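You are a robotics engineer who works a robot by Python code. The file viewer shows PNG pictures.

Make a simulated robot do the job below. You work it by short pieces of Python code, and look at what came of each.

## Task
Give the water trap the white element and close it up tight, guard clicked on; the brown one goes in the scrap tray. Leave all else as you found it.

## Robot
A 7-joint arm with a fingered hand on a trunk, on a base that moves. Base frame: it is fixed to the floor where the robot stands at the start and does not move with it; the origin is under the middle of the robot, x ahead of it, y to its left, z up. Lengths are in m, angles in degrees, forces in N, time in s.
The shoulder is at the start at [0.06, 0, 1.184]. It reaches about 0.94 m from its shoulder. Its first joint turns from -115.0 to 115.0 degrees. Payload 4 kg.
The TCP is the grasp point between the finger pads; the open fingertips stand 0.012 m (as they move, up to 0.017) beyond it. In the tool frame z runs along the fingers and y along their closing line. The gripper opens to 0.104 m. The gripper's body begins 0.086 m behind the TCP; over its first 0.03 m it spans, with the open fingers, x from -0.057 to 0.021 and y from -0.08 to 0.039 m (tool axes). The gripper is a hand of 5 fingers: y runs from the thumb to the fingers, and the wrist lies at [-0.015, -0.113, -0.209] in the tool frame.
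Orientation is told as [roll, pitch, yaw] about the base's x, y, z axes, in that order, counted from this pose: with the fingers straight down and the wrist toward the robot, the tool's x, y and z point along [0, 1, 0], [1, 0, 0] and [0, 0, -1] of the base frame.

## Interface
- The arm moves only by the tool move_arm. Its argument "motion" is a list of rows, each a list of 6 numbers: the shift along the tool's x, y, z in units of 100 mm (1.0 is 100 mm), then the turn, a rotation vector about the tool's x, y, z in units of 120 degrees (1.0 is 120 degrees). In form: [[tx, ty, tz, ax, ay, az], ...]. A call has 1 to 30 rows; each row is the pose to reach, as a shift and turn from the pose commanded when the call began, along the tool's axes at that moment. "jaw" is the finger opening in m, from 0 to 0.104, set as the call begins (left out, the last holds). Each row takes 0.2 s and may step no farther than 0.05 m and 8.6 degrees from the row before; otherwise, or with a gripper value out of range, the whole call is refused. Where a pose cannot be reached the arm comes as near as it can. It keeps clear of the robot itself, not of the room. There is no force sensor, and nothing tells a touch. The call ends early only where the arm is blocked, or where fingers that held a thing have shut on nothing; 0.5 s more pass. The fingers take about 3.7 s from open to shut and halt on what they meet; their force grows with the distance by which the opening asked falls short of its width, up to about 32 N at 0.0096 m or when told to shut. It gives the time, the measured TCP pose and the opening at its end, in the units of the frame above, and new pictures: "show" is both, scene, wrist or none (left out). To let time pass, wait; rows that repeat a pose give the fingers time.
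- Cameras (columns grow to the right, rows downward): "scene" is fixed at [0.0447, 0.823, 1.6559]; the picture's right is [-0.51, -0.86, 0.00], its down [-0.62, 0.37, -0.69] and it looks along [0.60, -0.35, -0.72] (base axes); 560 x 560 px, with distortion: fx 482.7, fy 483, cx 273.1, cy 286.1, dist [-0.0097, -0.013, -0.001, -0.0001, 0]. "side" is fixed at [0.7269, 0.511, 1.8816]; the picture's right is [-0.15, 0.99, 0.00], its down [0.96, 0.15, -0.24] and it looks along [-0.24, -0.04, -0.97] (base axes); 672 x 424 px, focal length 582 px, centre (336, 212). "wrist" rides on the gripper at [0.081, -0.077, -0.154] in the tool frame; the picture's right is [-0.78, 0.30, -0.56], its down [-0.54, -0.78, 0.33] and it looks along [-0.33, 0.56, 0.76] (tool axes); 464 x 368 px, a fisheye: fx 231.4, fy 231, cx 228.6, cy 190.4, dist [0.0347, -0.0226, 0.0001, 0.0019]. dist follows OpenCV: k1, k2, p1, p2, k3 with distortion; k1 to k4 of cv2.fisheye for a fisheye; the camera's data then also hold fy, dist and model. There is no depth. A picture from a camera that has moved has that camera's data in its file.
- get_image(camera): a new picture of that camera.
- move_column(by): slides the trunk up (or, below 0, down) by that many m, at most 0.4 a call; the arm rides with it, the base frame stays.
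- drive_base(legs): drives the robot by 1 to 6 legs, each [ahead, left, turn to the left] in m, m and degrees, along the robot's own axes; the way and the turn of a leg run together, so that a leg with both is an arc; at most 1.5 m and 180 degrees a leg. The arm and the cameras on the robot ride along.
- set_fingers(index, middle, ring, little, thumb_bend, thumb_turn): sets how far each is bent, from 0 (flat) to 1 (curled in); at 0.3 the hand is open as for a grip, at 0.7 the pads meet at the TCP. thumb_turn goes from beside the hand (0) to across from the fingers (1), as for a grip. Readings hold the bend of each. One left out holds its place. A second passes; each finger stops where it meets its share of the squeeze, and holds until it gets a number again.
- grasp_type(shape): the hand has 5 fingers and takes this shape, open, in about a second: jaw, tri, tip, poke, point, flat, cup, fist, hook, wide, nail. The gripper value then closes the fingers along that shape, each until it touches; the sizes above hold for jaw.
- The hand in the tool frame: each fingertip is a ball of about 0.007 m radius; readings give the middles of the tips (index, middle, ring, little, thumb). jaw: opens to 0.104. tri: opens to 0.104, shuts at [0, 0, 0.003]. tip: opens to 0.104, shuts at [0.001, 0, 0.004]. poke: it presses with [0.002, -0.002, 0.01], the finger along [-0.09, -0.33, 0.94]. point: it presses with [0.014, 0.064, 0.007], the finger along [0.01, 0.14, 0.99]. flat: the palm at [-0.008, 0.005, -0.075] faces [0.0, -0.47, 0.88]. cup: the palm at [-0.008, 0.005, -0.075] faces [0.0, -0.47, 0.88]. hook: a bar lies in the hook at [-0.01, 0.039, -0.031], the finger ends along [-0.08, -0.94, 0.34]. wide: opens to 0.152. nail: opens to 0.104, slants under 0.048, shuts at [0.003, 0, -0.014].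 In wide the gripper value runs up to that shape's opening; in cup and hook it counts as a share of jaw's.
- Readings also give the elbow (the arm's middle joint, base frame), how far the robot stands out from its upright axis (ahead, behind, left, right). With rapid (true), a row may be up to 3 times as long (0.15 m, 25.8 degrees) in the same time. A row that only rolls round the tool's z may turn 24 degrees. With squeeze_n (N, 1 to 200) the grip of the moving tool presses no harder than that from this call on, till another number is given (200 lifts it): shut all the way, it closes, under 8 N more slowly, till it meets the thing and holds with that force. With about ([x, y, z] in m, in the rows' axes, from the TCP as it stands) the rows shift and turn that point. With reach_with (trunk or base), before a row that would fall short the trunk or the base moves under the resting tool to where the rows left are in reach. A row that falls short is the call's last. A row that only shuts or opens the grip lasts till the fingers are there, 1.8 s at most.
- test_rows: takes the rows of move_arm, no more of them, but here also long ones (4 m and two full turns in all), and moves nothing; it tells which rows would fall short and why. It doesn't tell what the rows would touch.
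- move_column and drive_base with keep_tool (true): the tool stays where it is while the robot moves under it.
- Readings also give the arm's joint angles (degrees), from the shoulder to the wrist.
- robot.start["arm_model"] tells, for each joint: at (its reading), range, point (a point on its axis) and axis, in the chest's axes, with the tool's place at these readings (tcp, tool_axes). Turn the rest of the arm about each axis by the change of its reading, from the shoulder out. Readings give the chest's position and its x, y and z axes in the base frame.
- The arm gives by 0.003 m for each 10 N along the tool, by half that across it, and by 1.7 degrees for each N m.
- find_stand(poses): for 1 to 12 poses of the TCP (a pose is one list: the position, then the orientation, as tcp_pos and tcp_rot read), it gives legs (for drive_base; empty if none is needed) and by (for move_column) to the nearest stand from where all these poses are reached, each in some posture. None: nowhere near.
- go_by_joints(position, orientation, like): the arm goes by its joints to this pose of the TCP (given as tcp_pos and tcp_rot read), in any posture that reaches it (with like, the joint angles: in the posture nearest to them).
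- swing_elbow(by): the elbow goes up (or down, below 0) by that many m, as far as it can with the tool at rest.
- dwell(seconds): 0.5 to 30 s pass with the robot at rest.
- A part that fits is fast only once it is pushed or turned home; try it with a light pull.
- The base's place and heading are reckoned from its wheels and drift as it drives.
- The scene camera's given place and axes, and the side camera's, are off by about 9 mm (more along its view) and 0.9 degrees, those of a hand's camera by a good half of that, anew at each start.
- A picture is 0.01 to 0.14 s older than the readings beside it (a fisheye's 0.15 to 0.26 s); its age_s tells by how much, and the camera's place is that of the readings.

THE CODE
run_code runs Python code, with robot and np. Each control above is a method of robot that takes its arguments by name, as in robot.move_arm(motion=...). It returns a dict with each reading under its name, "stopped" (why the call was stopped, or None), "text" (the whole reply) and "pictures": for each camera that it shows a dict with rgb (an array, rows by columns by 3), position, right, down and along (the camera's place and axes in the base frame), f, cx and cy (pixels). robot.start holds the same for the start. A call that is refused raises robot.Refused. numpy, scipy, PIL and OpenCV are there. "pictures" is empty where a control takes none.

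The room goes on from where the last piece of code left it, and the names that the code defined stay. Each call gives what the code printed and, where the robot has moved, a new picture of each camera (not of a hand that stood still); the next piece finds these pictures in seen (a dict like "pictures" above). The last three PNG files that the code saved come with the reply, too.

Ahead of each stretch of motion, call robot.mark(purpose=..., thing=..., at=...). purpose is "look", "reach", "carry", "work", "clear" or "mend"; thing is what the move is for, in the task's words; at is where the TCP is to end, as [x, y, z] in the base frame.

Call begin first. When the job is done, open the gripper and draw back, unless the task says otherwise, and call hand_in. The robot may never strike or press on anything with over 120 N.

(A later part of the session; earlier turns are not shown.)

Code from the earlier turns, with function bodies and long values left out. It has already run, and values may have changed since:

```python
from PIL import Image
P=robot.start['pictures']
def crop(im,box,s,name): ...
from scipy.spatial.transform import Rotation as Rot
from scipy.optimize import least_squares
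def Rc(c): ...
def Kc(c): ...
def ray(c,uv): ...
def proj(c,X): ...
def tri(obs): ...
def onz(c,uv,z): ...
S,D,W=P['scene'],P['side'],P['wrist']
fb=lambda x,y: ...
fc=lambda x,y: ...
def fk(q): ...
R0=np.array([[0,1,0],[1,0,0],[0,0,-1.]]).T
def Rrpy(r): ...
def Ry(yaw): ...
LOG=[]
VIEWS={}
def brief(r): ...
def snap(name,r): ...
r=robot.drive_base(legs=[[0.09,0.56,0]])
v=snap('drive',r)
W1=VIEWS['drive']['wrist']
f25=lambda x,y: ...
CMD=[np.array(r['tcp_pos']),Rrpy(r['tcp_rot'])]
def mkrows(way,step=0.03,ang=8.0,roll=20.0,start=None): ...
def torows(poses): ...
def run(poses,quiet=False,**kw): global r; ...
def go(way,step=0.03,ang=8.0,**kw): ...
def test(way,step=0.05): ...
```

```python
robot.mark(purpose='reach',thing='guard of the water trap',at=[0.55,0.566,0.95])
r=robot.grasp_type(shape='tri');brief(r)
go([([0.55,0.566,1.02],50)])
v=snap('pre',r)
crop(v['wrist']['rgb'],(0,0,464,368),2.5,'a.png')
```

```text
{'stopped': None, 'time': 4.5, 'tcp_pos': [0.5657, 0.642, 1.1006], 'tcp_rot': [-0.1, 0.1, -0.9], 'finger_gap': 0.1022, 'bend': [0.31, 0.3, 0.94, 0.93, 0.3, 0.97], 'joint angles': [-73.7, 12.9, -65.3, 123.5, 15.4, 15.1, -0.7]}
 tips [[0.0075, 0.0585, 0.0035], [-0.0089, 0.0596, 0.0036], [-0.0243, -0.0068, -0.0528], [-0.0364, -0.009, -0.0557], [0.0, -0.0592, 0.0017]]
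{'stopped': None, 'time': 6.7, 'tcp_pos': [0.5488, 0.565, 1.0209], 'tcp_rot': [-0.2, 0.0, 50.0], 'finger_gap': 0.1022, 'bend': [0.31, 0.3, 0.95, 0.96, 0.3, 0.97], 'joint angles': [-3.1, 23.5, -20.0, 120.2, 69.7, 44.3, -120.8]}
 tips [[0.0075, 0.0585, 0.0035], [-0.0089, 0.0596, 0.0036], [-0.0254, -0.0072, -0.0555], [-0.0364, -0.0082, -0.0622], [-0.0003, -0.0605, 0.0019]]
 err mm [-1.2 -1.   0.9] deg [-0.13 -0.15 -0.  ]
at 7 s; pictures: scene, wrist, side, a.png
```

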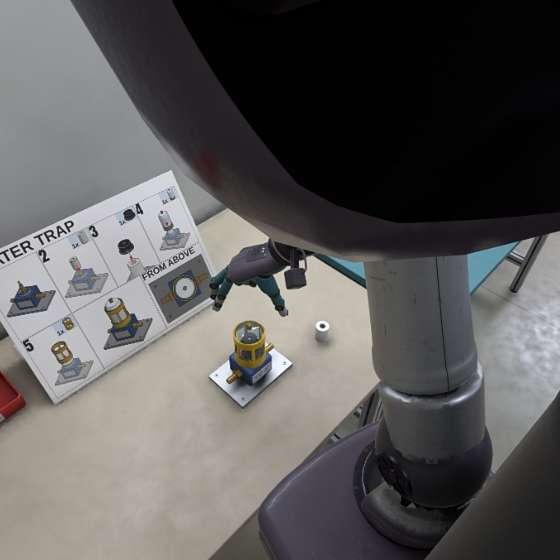

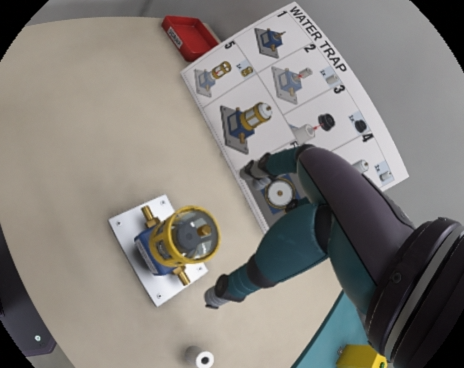

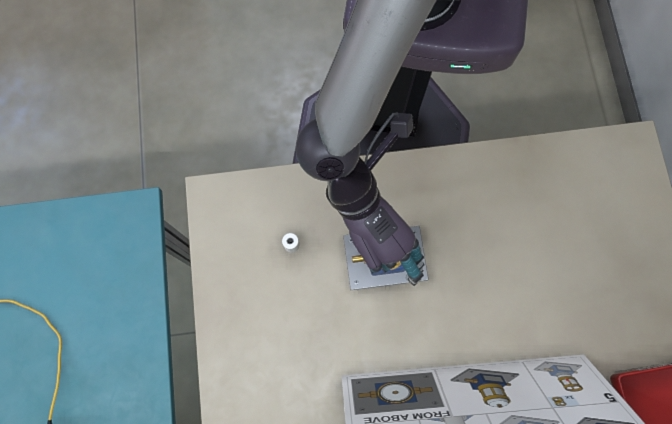

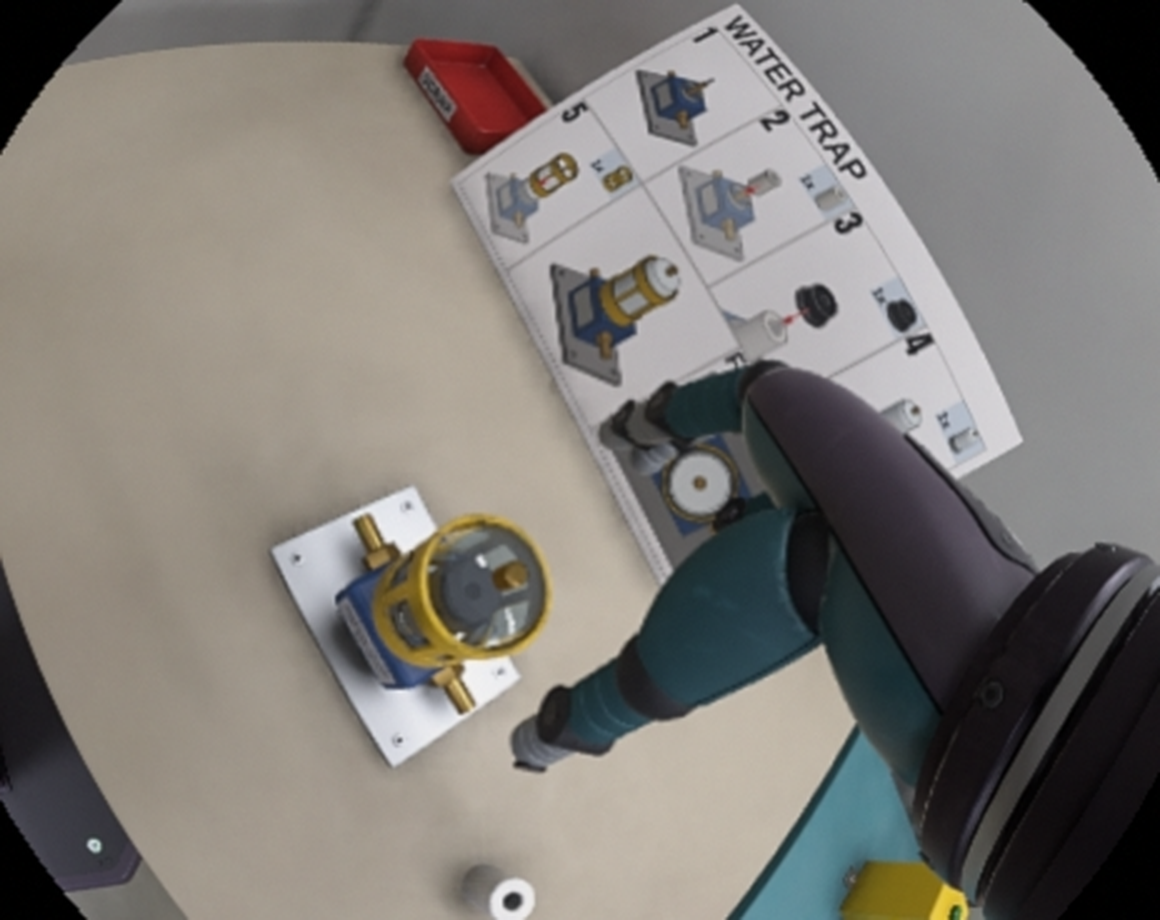

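```python
from PIL import ImageDraw
def zoom(c,box,s,name=None,pts=(),curves=(),gain=1.0,gamma=1.0):
    im=c['rgb'] if isinstance(c,dict) else c
    im=(np.clip((im/255.)**gamma*gain,0,1)*255).astype(np.uint8)
    I=Image.fromarray(im).crop(box);I=I.resize((int(I.width*s),int(I.height*s)),Image.BICUBIC);d=ImageDraw.Draw(I)
    T=lambda p:((p[0]+.5-box[0])*s,(p[1]+.5-box[1])*s)
    for p in pts:
        x,y=T(p);d.line([x-5,y,x+5,y],fill=(255,0,0));d.line([x,y-5,x,y+5],fill=(255,0,0))
    for i,cv in enumerate(curves):
        col=[(255,0,0),(0,255,0),(0,255,255),(255,0,255),(255,128,0)][i%5]
        for p in cv:
            x,y=T(p);d.ellipse([x-1,y-1,x+1,y+1],fill=col)
    if name:I.save(name)
    return I
W2=VIEWS['pre']['wrist']
zoom(W2,(100,185,240,315),8,'a.png')
zoom(W1,(130,240,280,330),8,'b.png')
zoom(VIEWS['pre']['scene'],(195,260,345,420),8,'c.png')
```

```text
at 7 s; pictures: a.png, b.png, c.png
```

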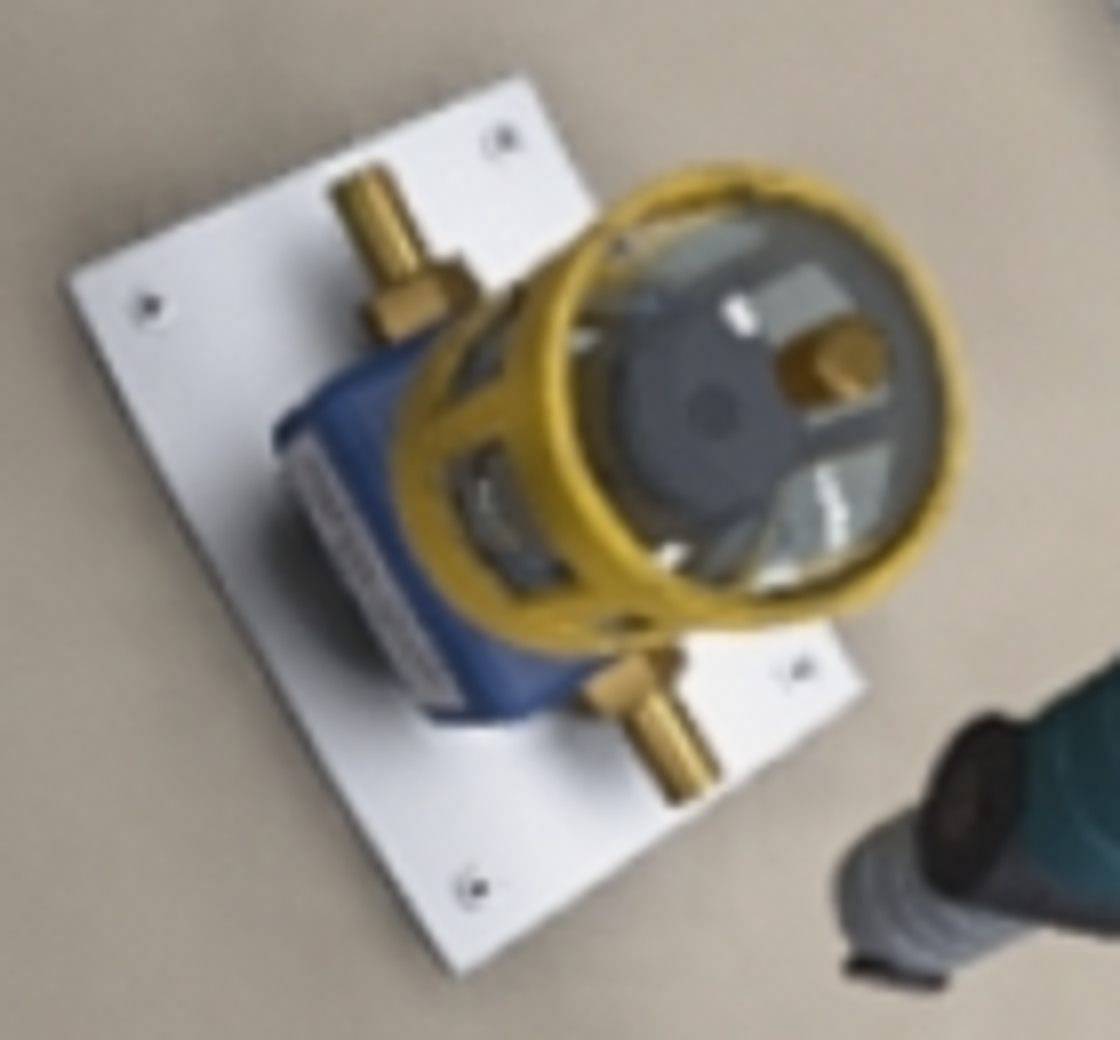

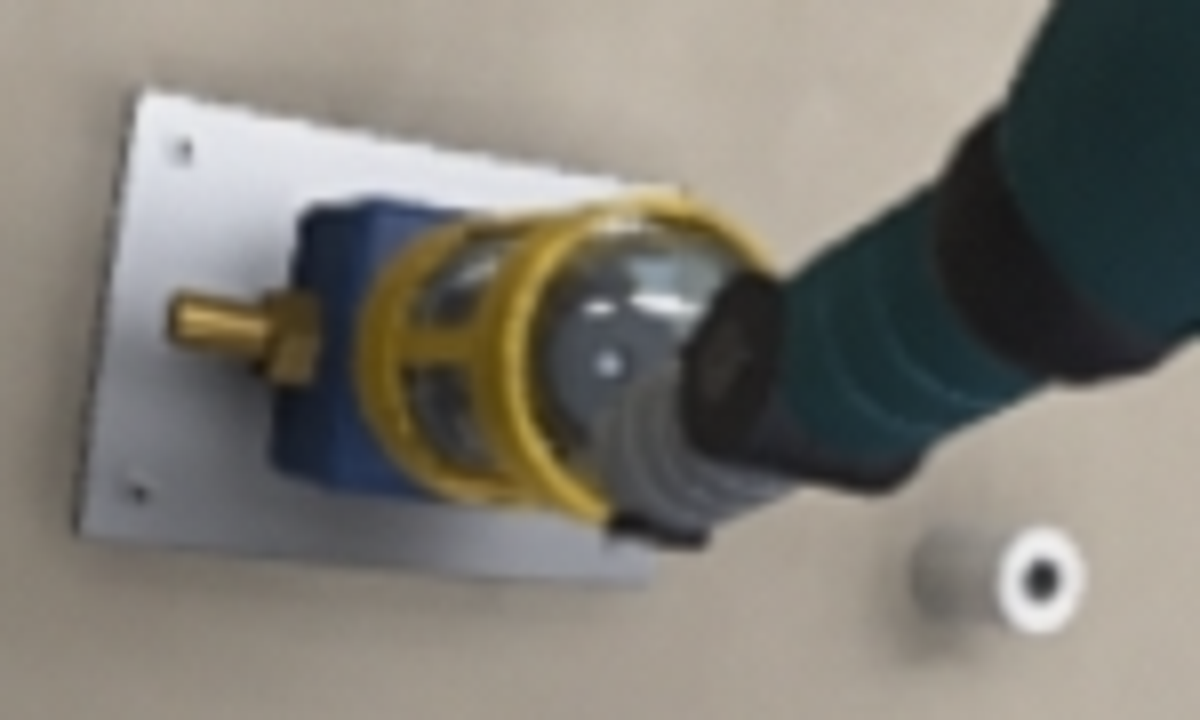

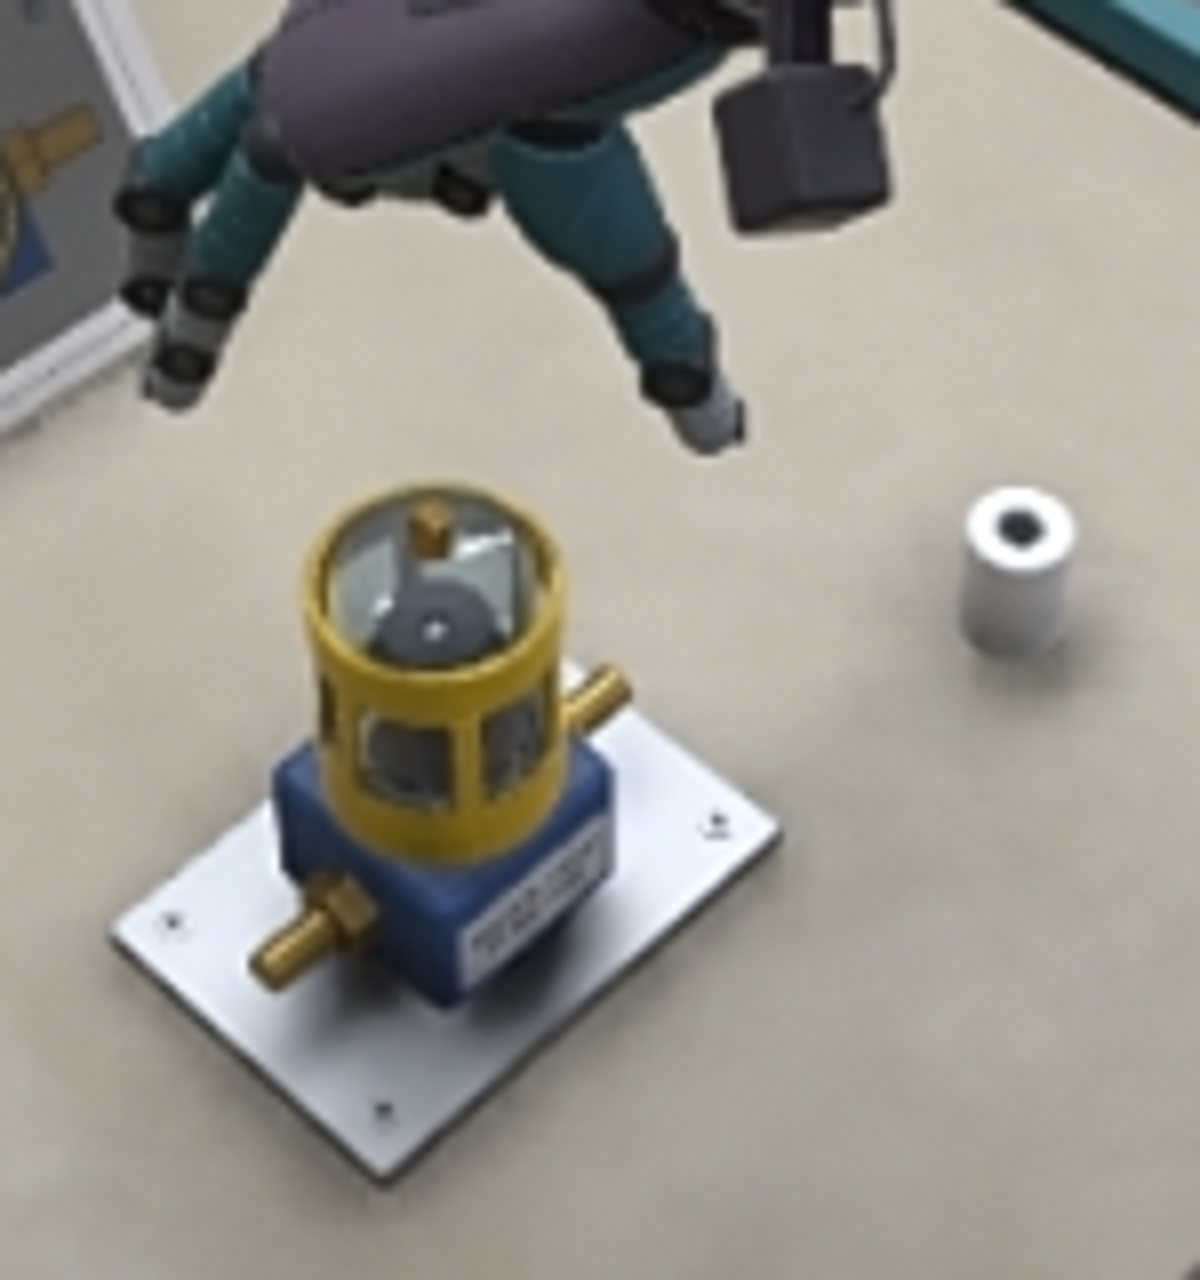

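```python
def tipsw(r): return np.array(r['tcp_pos'])+np.array(r['fingertips'])@Rrpy(r['tcp_rot']).T
rp=VIEWS['pre']['r']
zoom(W2,(190,140,320,320),6,'a.png',pts=proj(W2,tipsw(rp)))
def tiles(L,name,h=12,s=12,n=4):
    T=Image.new('RGB',(n*2*h*s,((len(L)+n-1)//n)*2*h*s))
    for i,(c,uv) in enumerate(L):
        T.paste(zoom(c,(uv[0]-h,uv[1]-h,uv[0]+h,uv[1]+h),s),((i%n)*2*h*s,(i//n)*2*h*s))
    T.save(name)
TL=[(W1,(232,202)),(W1,(49,132)),(W1,(316,92)),(W2,(181,72)),(W2,(295,2)),(W2,(409,176)),(S,(225,296)),(S,(55,404)),(S,(171,170)),(D,(342,375)),(D,(584,355)),(W2,(205,360)),(S,(430,329)),(D,(185,177))]
tiles(TL,'b.png')
print(proj(S,tipsw(rp)))
```

```text
[[221.3637 303.6595]
 [222.9594 296.8499]
 [260.6503 271.3672]
 [262.3286 264.2037]
 [288.5953 308.2414]]
at 7 s; pictures: a.png, b.png
```

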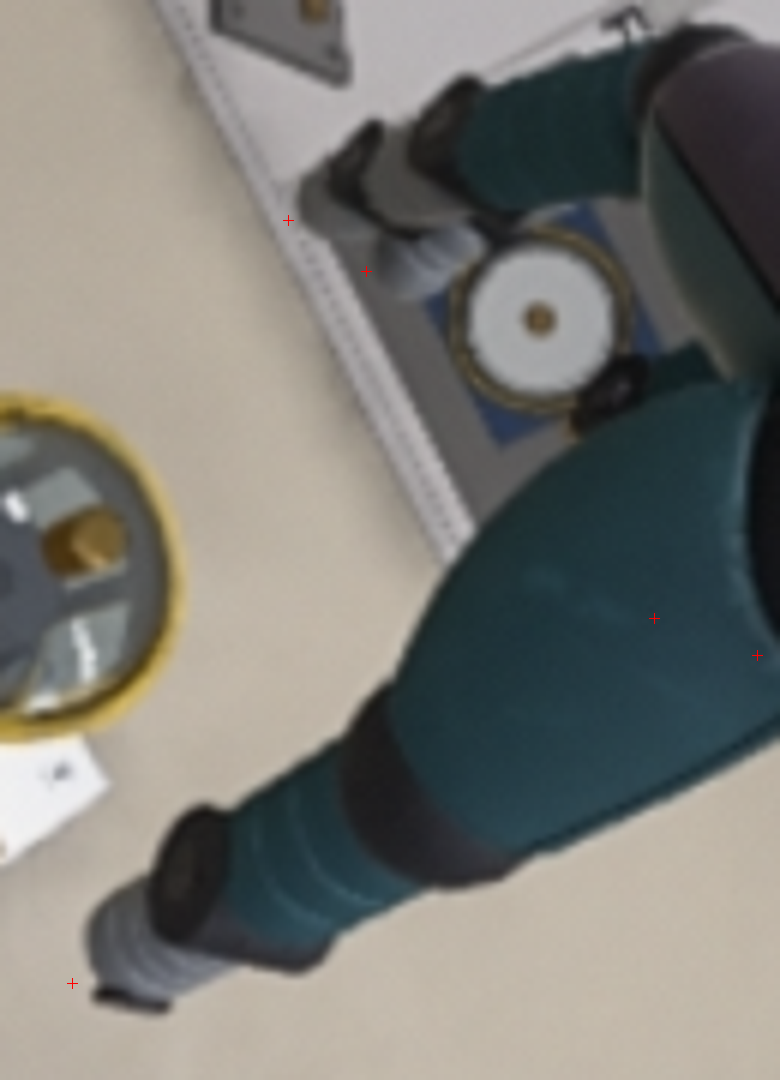

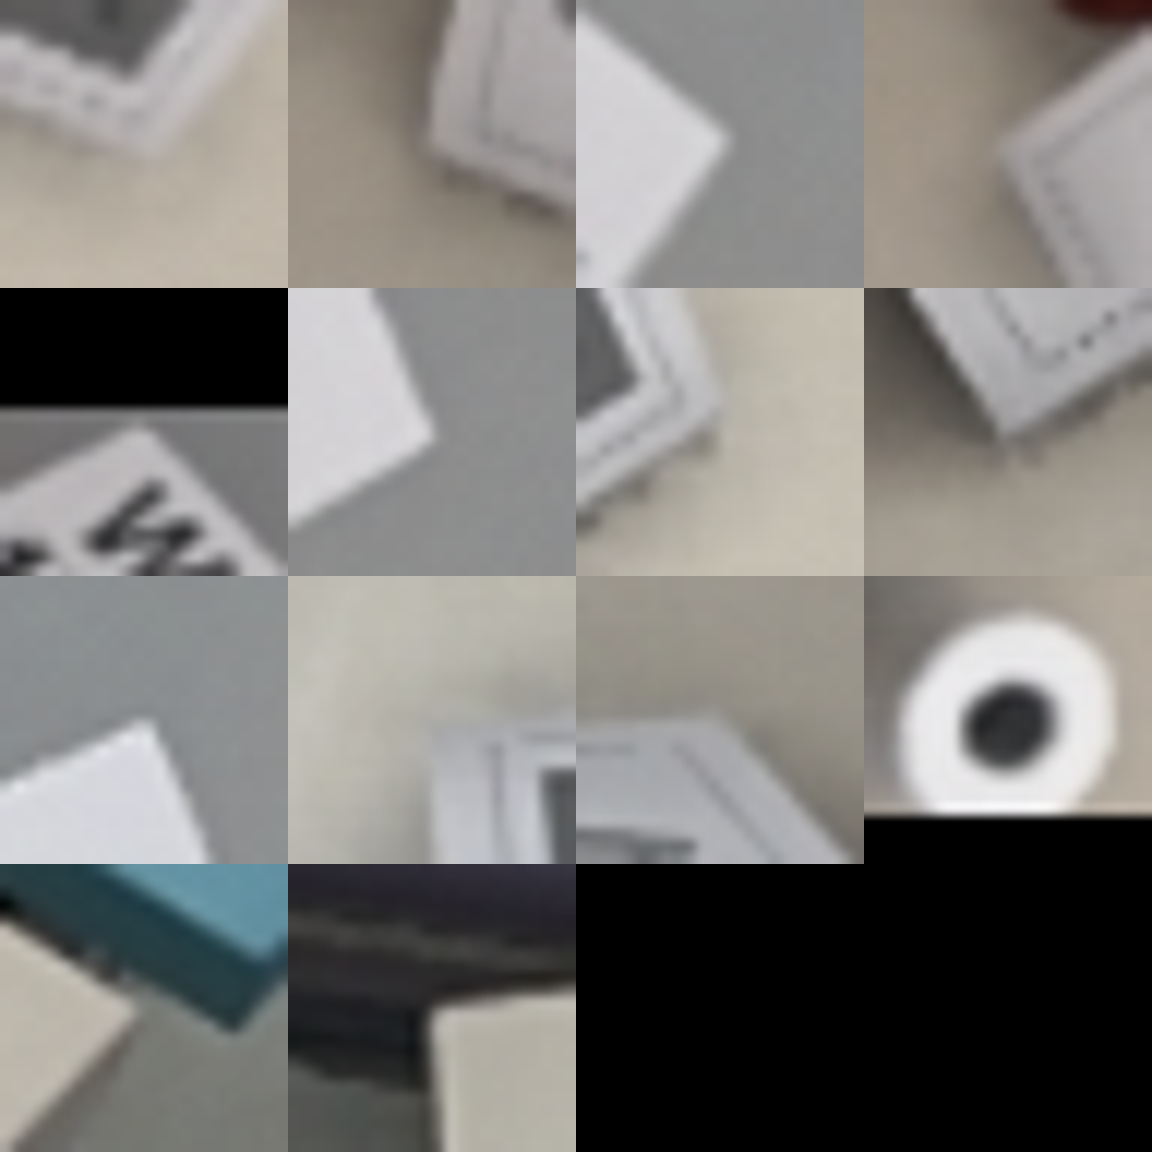

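```python
def Z(box,s): return lambda x,y:(box[0]+x/s-.5,box[1]+y/s-.5)
def tl(i,x,y,L=TL,h=12,s=12,n=4):
    uv=L[i][1];return (uv[0]-h+(x-(i%n)*2*h*s)/s-.5,uv[1]-h+(y-(i//n)*2*h*s)/s-.5)
za=Z((100,185),8);zb=Z((130,240),8);zc=Z((195,260),8);zf=Z((190,140),6)
OBS=[]  # (view,cam,name,uv,sigma)
def ob(view,cam,d,sg=0.35):
    for k,uv in d.items(): OBS.append((view,cam,k,np.array(uv,float),sg))
ob('pre','wrist',dict(c1=za(525,70),c2=za(68,278),c3=za(458,978),c4=za(870,685),h1=za(506,138),h2=za(152,303),h3=za(478,887),h4=za(802,667),drain=za(853,356),stem=za(716,411),white=tl(11,1009,726)))
ob('pre','wrist',dict(kL=tl(3,998,152),kTR=tl(5,437,438)),0.6)
ob('drive','wrist',dict(c1=zb(141,86),c2=zb(80,535),h1=zb(184,148),h2=zb(140,491),stem=zb(609,363),white=zb(1041,580)))
ob('drive','wrist',dict(kR=tl(0,155,158),kL=tl(1,428,150),kTR=tl(2,733,137)),0.6)
ob('pre','scene',dict(c1=zc(108,928),c2=zc(384,1176),c3=zc(783,825),h1=zc(172,921),h2=zc(383,1110),h3=zc(717,819),drain=zc(430,513),stem=zc(435,629),white=zc(1020,528)))
ob('pre','scene',dict(kR=tl(6,724,412),kL=tl(7,1005,440),kTR=tl(8,150,716),tc=tl(12,138,1014)),0.6)
ob('pre','side',dict(c1=fc(1110,522),c2=fc(1046,146),c3=fc(514,213),c4=fc(566,596),h1=fc(1058,481),h2=fc(1009,192),h3=fc(567,247),h4=fc(605,537),drain=fc(859,262),stem=fc(845,294),white=fc(141,251)))
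ob('pre','side',dict(kR=tl(9,432,730),kL=tl(10,717,714),tc=tl(13,428,1010)),0.6)
ob('pre','wrist',dict(tip0=zf(338,203),tip1=zf(411,262),tip4=zf(141,938)),1.2)
ob('pre','scene',dict(tip0=zc(178,382),tip4=zc(708,420)),0.7)
X0=dict(sc=np.zeros(6),si=np.zeros(6),wr=np.zeros(6),ax=[0.55,0.566],pl=[0,0,np.radians(15.7),0.833,0.05,0.07,0.038,0.058,0.003],zd=[0.98],zs=[0.935],white=[0.55,0.39,0.865],kL=[0.67,0.94,0.83],kR=[0.76,0.53,0.83],kTR=[0.9,0.56,1.05],tc=[0.445,0.18,0.82])
def pack(Dd): return np.concatenate([np.ravel(v) for v in Dd.values()]).astype(float)
def unpack(x,Dd):
    o={};i=0
    for k,v in Dd.items(): n=np.size(v);o[k]=x[i:i+n];i+=n
    return o
def adj(c,d):
    R=Rc(c);U,_,Vt=np.linalg.svd(R);R=U@Vt
    R2=R@Rot.from_rotvec(d[3:]).as_matrix();o=dict(c);o['position']=c['position']+R@d[:3];o['right'],o['down'],o['along']=R2.T;return o
def cam(view,name,X=None):
    X=X or XS;c=VIEWS[view][name] if isinstance(view,str) else view[name]
    d=X[{'scene':'sc','side':'si','wrist':'wr'}[name]]
    if name=='wrist' and isinstance(view,str) and 'v_'+view in X: d=d+X['v_'+view]
    return adj(c,d)
SG={'1':(1,1),'2':(-1,1),'3':(-1,-1),'4':(1,-1)}
def point(X,k,view=None):
    if k[0] in 'ch' and k[1] in SG:
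        ox,oy,a,z,A,B,ha,hb,hz=X['pl'];s=SG[k[1]];u,v=(s[0]*A,s[1]*B) if k[0]=='c' else (s[0]*ha,s[1]*hb)
        return np.array([X['ax'][0]+ox+u*np.cos(a)-v*np.sin(a),X['ax'][1]+oy+u*np.sin(a)+v*np.cos(a),z+(hz if k[0]=='h' else 0)])
    if k=='drain':return np.r_[X['ax'],X['zd']]
    if k=='stem':return np.r_[X['ax'],X['zs']]
    if k.startswith('tip'):return tipsw(VIEWS[view]['r'])[int(k[3])]
    return X[k]
def BA(verbose=True):
    global XS
    for o in OBS:
        if o[1]=='wrist': X0.setdefault('v_'+o[0],np.zeros(6))
    def res(x):
        X=unpack(x,X0);R=[];cc={}
        for view,cn,k,uv,sg in OBS:
            if (view,cn) not in cc: cc[view,cn]=cam(view,cn,X)
            R+=list((proj(cc[view,cn],point(X,k,view))[0]-uv)/sg)
        for k in('sc','si'):R+=list(X[k]/np.r_[[0.012]*3,[0.015]*3])
        R+=list(X['wr']/np.r_[[0.004]*3,[0.007]*3])
        for k in X:
            if k.startswith('v_'):R+=list(X[k]/np.r_[[0.0004]*3,[0.0012]*3])
        R+=list(X['pl'][:2]/0.0003)+[(X['kL'][2]-X['kR'][2])/0.0005]
        return np.array(R)
    s=least_squares(res,pack(X0),x_scale=0.01,loss='soft_l1',f_scale=2);XS=unpack(s.x,X0);sd=unpack(np.sqrt(np.diag(np.linalg.pinv(s.jac.T@s.jac))),X0)
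    for k in XS:
        if verbose or not k.startswith('v_'): print(k,XS[k],'+-',sd[k])
    for i,o in enumerate(OBS):
        e=s.fun[2*i:2*i+2]
        if np.hypot(*e)>1.8 or (verbose and o[2].startswith('tip')):print(o[:3],e*o[4])
    print('cost',s.cost,len(OBS))
BA()
```

```text
sc [ 0.0064 -0.0017 -0.0058  0.006   0.0031 -0.0085] +- [0.0041 0.0048 0.0051 0.0053 0.0046 0.0041]
si [ 0.0033 -0.0013 -0.0038  0.003  -0.0026  0.0042] +- [0.0038 0.0043 0.0054 0.0041 0.0039 0.0051]
wr [-0.0075  0.0028 -0.0045 -0.0041 -0.0005  0.0014] +- [0.001  0.0012 0.0018 0.0034 0.0035 0.0041]
ax [0.5406 0.5727] +- [0.0009 0.0006]
pl [-0.0001 -0.0002  0.2789  0.8445  0.05    0.07    0.0383  0.0585  0.0025] +- [0.0003 0.0003 0.0051 0.002  0.0004 0.0005 0.0003 0.0004 0.0007]
zd [0.9868] +- [0.0015]
zs [0.9462] +- [0.0016]
white [0.5418 0.4004 0.8777] +- [0.0013 0.0013 0.0022]
kL [0.6586 0.9349 0.8409] +- [0.0022 0.0025 0.0026]
kR [0.7562 0.524  0.8409] +- [0.0018 0.0014 0.0026]
kTR [0.8976 0.5606 1.1072] +- [0.0036 0.0019 0.0021]
tc [0.4429 0.1783 0.8348] +- [0.0025 0.0031 0.0036]
v_pre [-0.0001 -0.0001  0.0002 -0.0001  0.0008  0.0015] +- [0.0004 0.0004 0.0004 0.0011 0.0012 0.0014]
v_drive [ 0.      0.0001 -0.0002 -0.0001 -0.0008 -0.0014] +- [0.0004 0.0004 0.0004 0.0011 0.0012 0.0014]
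('drive', 'wrist', 'kL') [-1.0896  0.0213]
('pre', 'side', 'h4') [0.1151 0.6459]
('pre', 'wrist', 'tip0') [-0.8286 -0.5253]
('pre', 'wrist', 'tip1') [-0.4458 -2.0145]
('pre', 'wrist', 'tip4') [-0.5798  1.2587]
('pre', 'scene', 'tip0') [-0.3283 -0.3206]
('pre', 'scene', 'tip4') [0.1509 0.0552]
cost 25.463394329238085 54
at 7 s; pictures: none, as the robot has not moved
```

```python
def circ(xy,z,rad,n=72):
    t=np.linspace(0,2*np.pi,n,endpoint=False);return np.c_[xy[0]+rad*np.cos(t),xy[1]+rad*np.sin(t),np.full(n,z)]
AX=XS['ax'].copy()
C=[circ(AX,0.962,0.029),circ(AX,0.895,0.029),circ(AX,0.948,0.029),circ(AX,0.945,0.014),circ(XS['white'],0.8777,0.014),circ(XS['white'],0.8377,0.014)]
for nm,cn,box,s in(('a.png','wrist',(125,195,230,290),11),('b.png','scene',(220,310,340,390),11)):
    c=cam('pre',cn);zoom(c,box,s,nm,curves=[proj(c,x) for x in C])
zoom(W2,(210,85,350,165),9,'c.png')
```

```text
at 7 s; pictures: a.png, b.png, c.png
```

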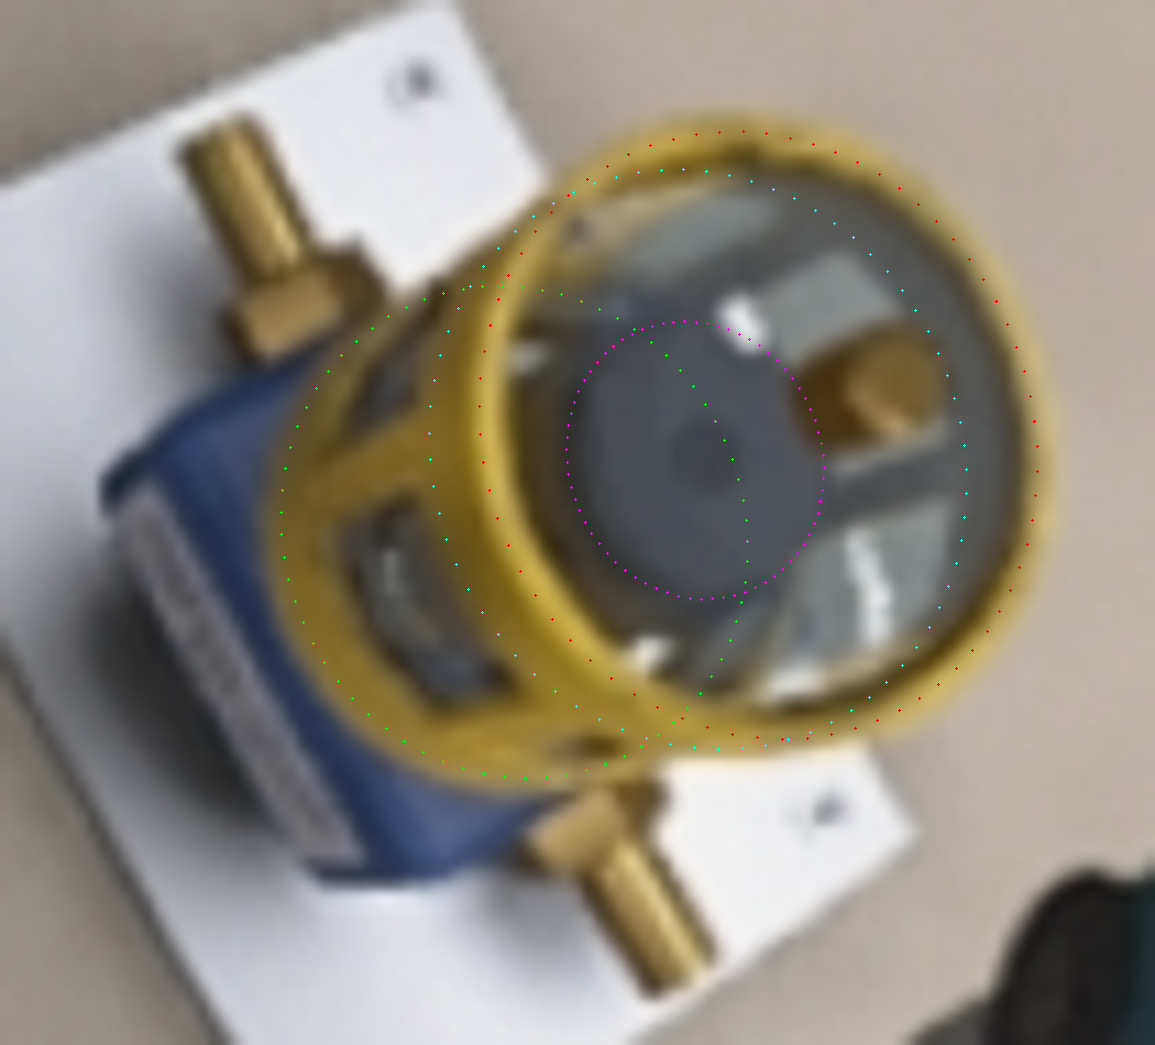

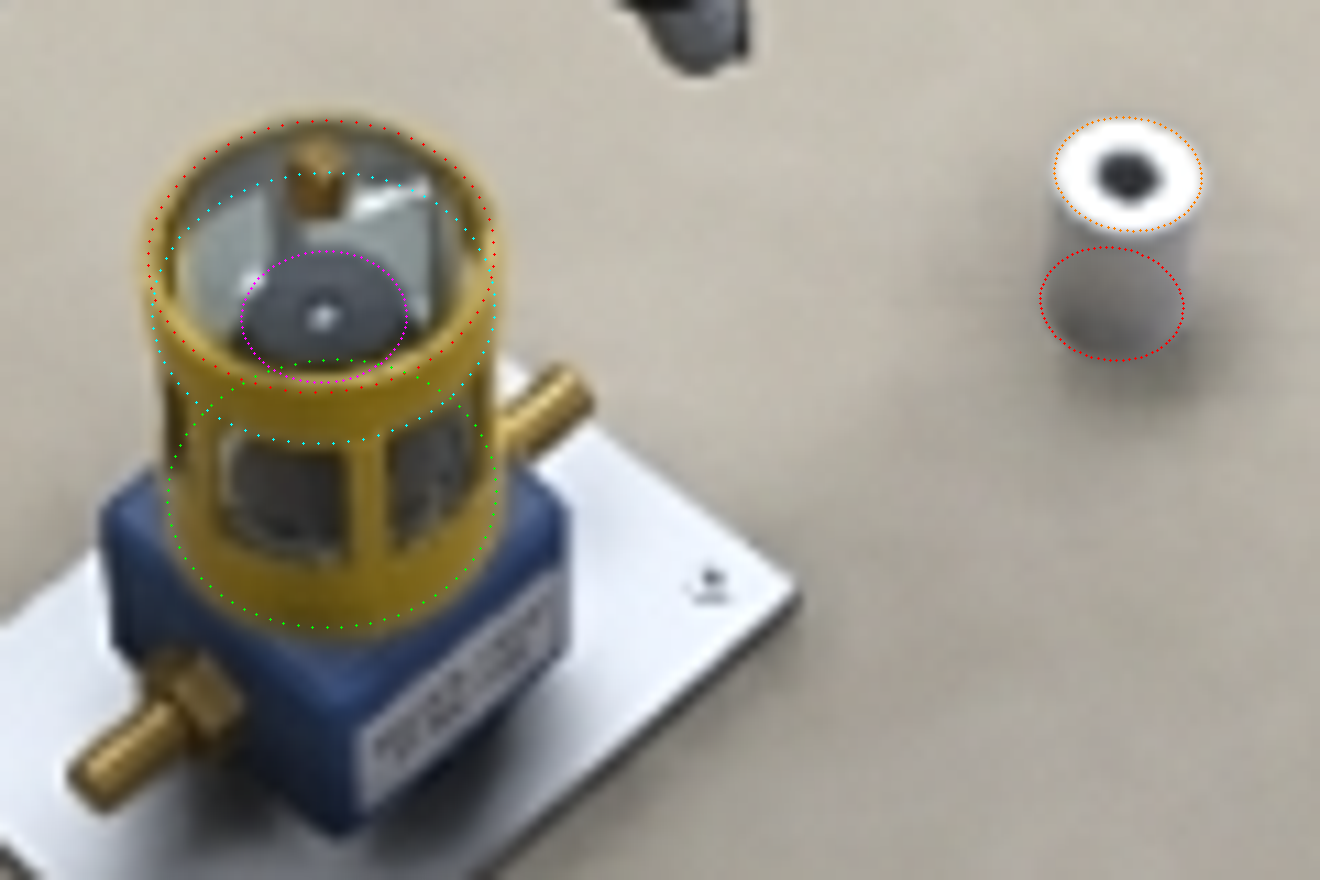

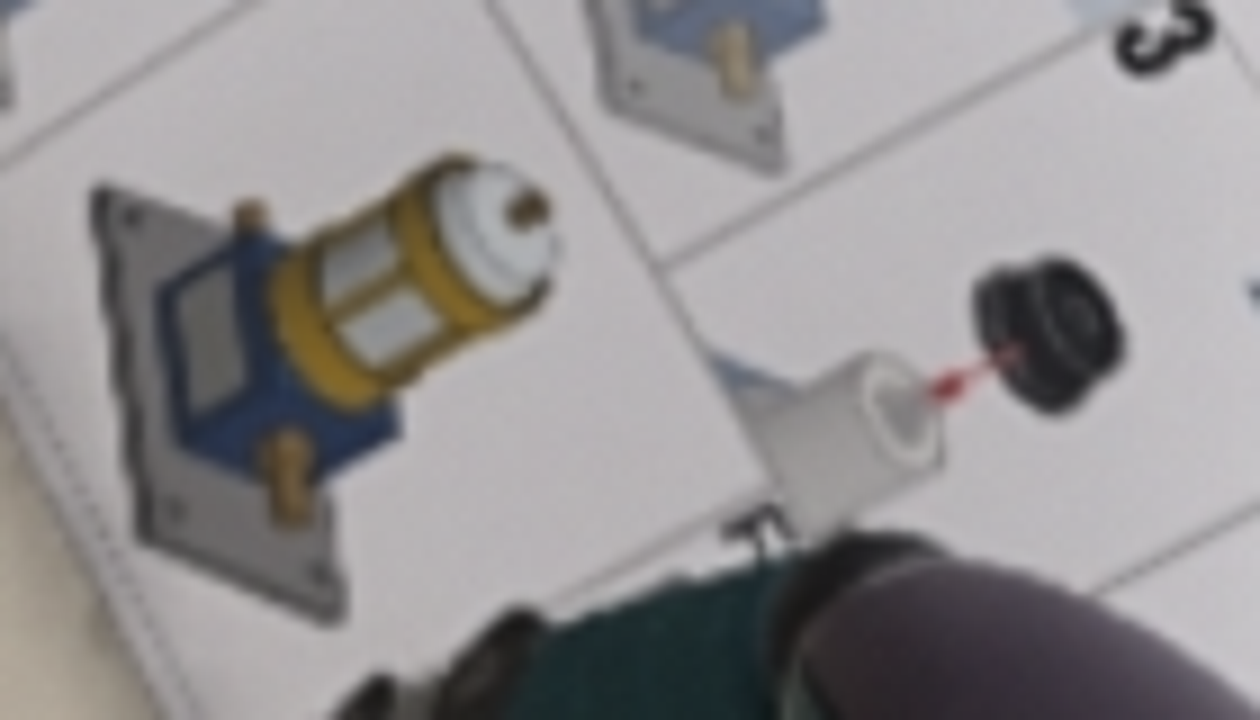

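```python
CMD[0]=CMD[0]+np.array([-0.0008,-0.0006,0.0005])
robot.mark(purpose='reach',thing='guard',at=[*AX.tolist(),0.956])
go([([*AX,0.995],50),([*AX,0.956],50,0.02)],jaw=0.078)
v=snap('g0',r)
c=cam(v,'wrist');zoom(c,(140,140,320,330),6,'a.png',pts=proj(c,tipsw(r)),curves=[proj(c,circ(AX,0.963,0.0305)),proj(c,[point(XS,k) for k in 'c1 c2 c3 c4 h1 h2 h3 h4 drain stem white'.split()])])
c=cam(v,'scene');zoom(c,(200,290,320,400),9,'b.png',pts=proj(c,tipsw(r)))
```

```text
{'stopped': None, 'time': 8.3, 'tcp_pos': [0.5388, 0.5718, 0.9557], 'tcp_rot': [0.0, 0.0, 49.8], 'finger_gap': 0.0797, 'bend': [0.4, 0.4, 0.95, 0.96, 0.39, 0.99], 'joint angles': [0.5, 32.7, -14.7, 122.8, 84.3, 40.4, -137.5]}
 tips [[0.0087, 0.0455, 0.0039], [-0.0084, 0.0462, 0.0041], [-0.0254, -0.0072, -0.0555], [-0.0364, -0.0082, -0.0622], [0.0004, -0.0471, 0.003]]
 err mm [-1.8 -0.9 -0.3] deg [ 0.   0.  -0.2]
at 8 s; pictures: scene, wrist, side, a.png, b.png
```

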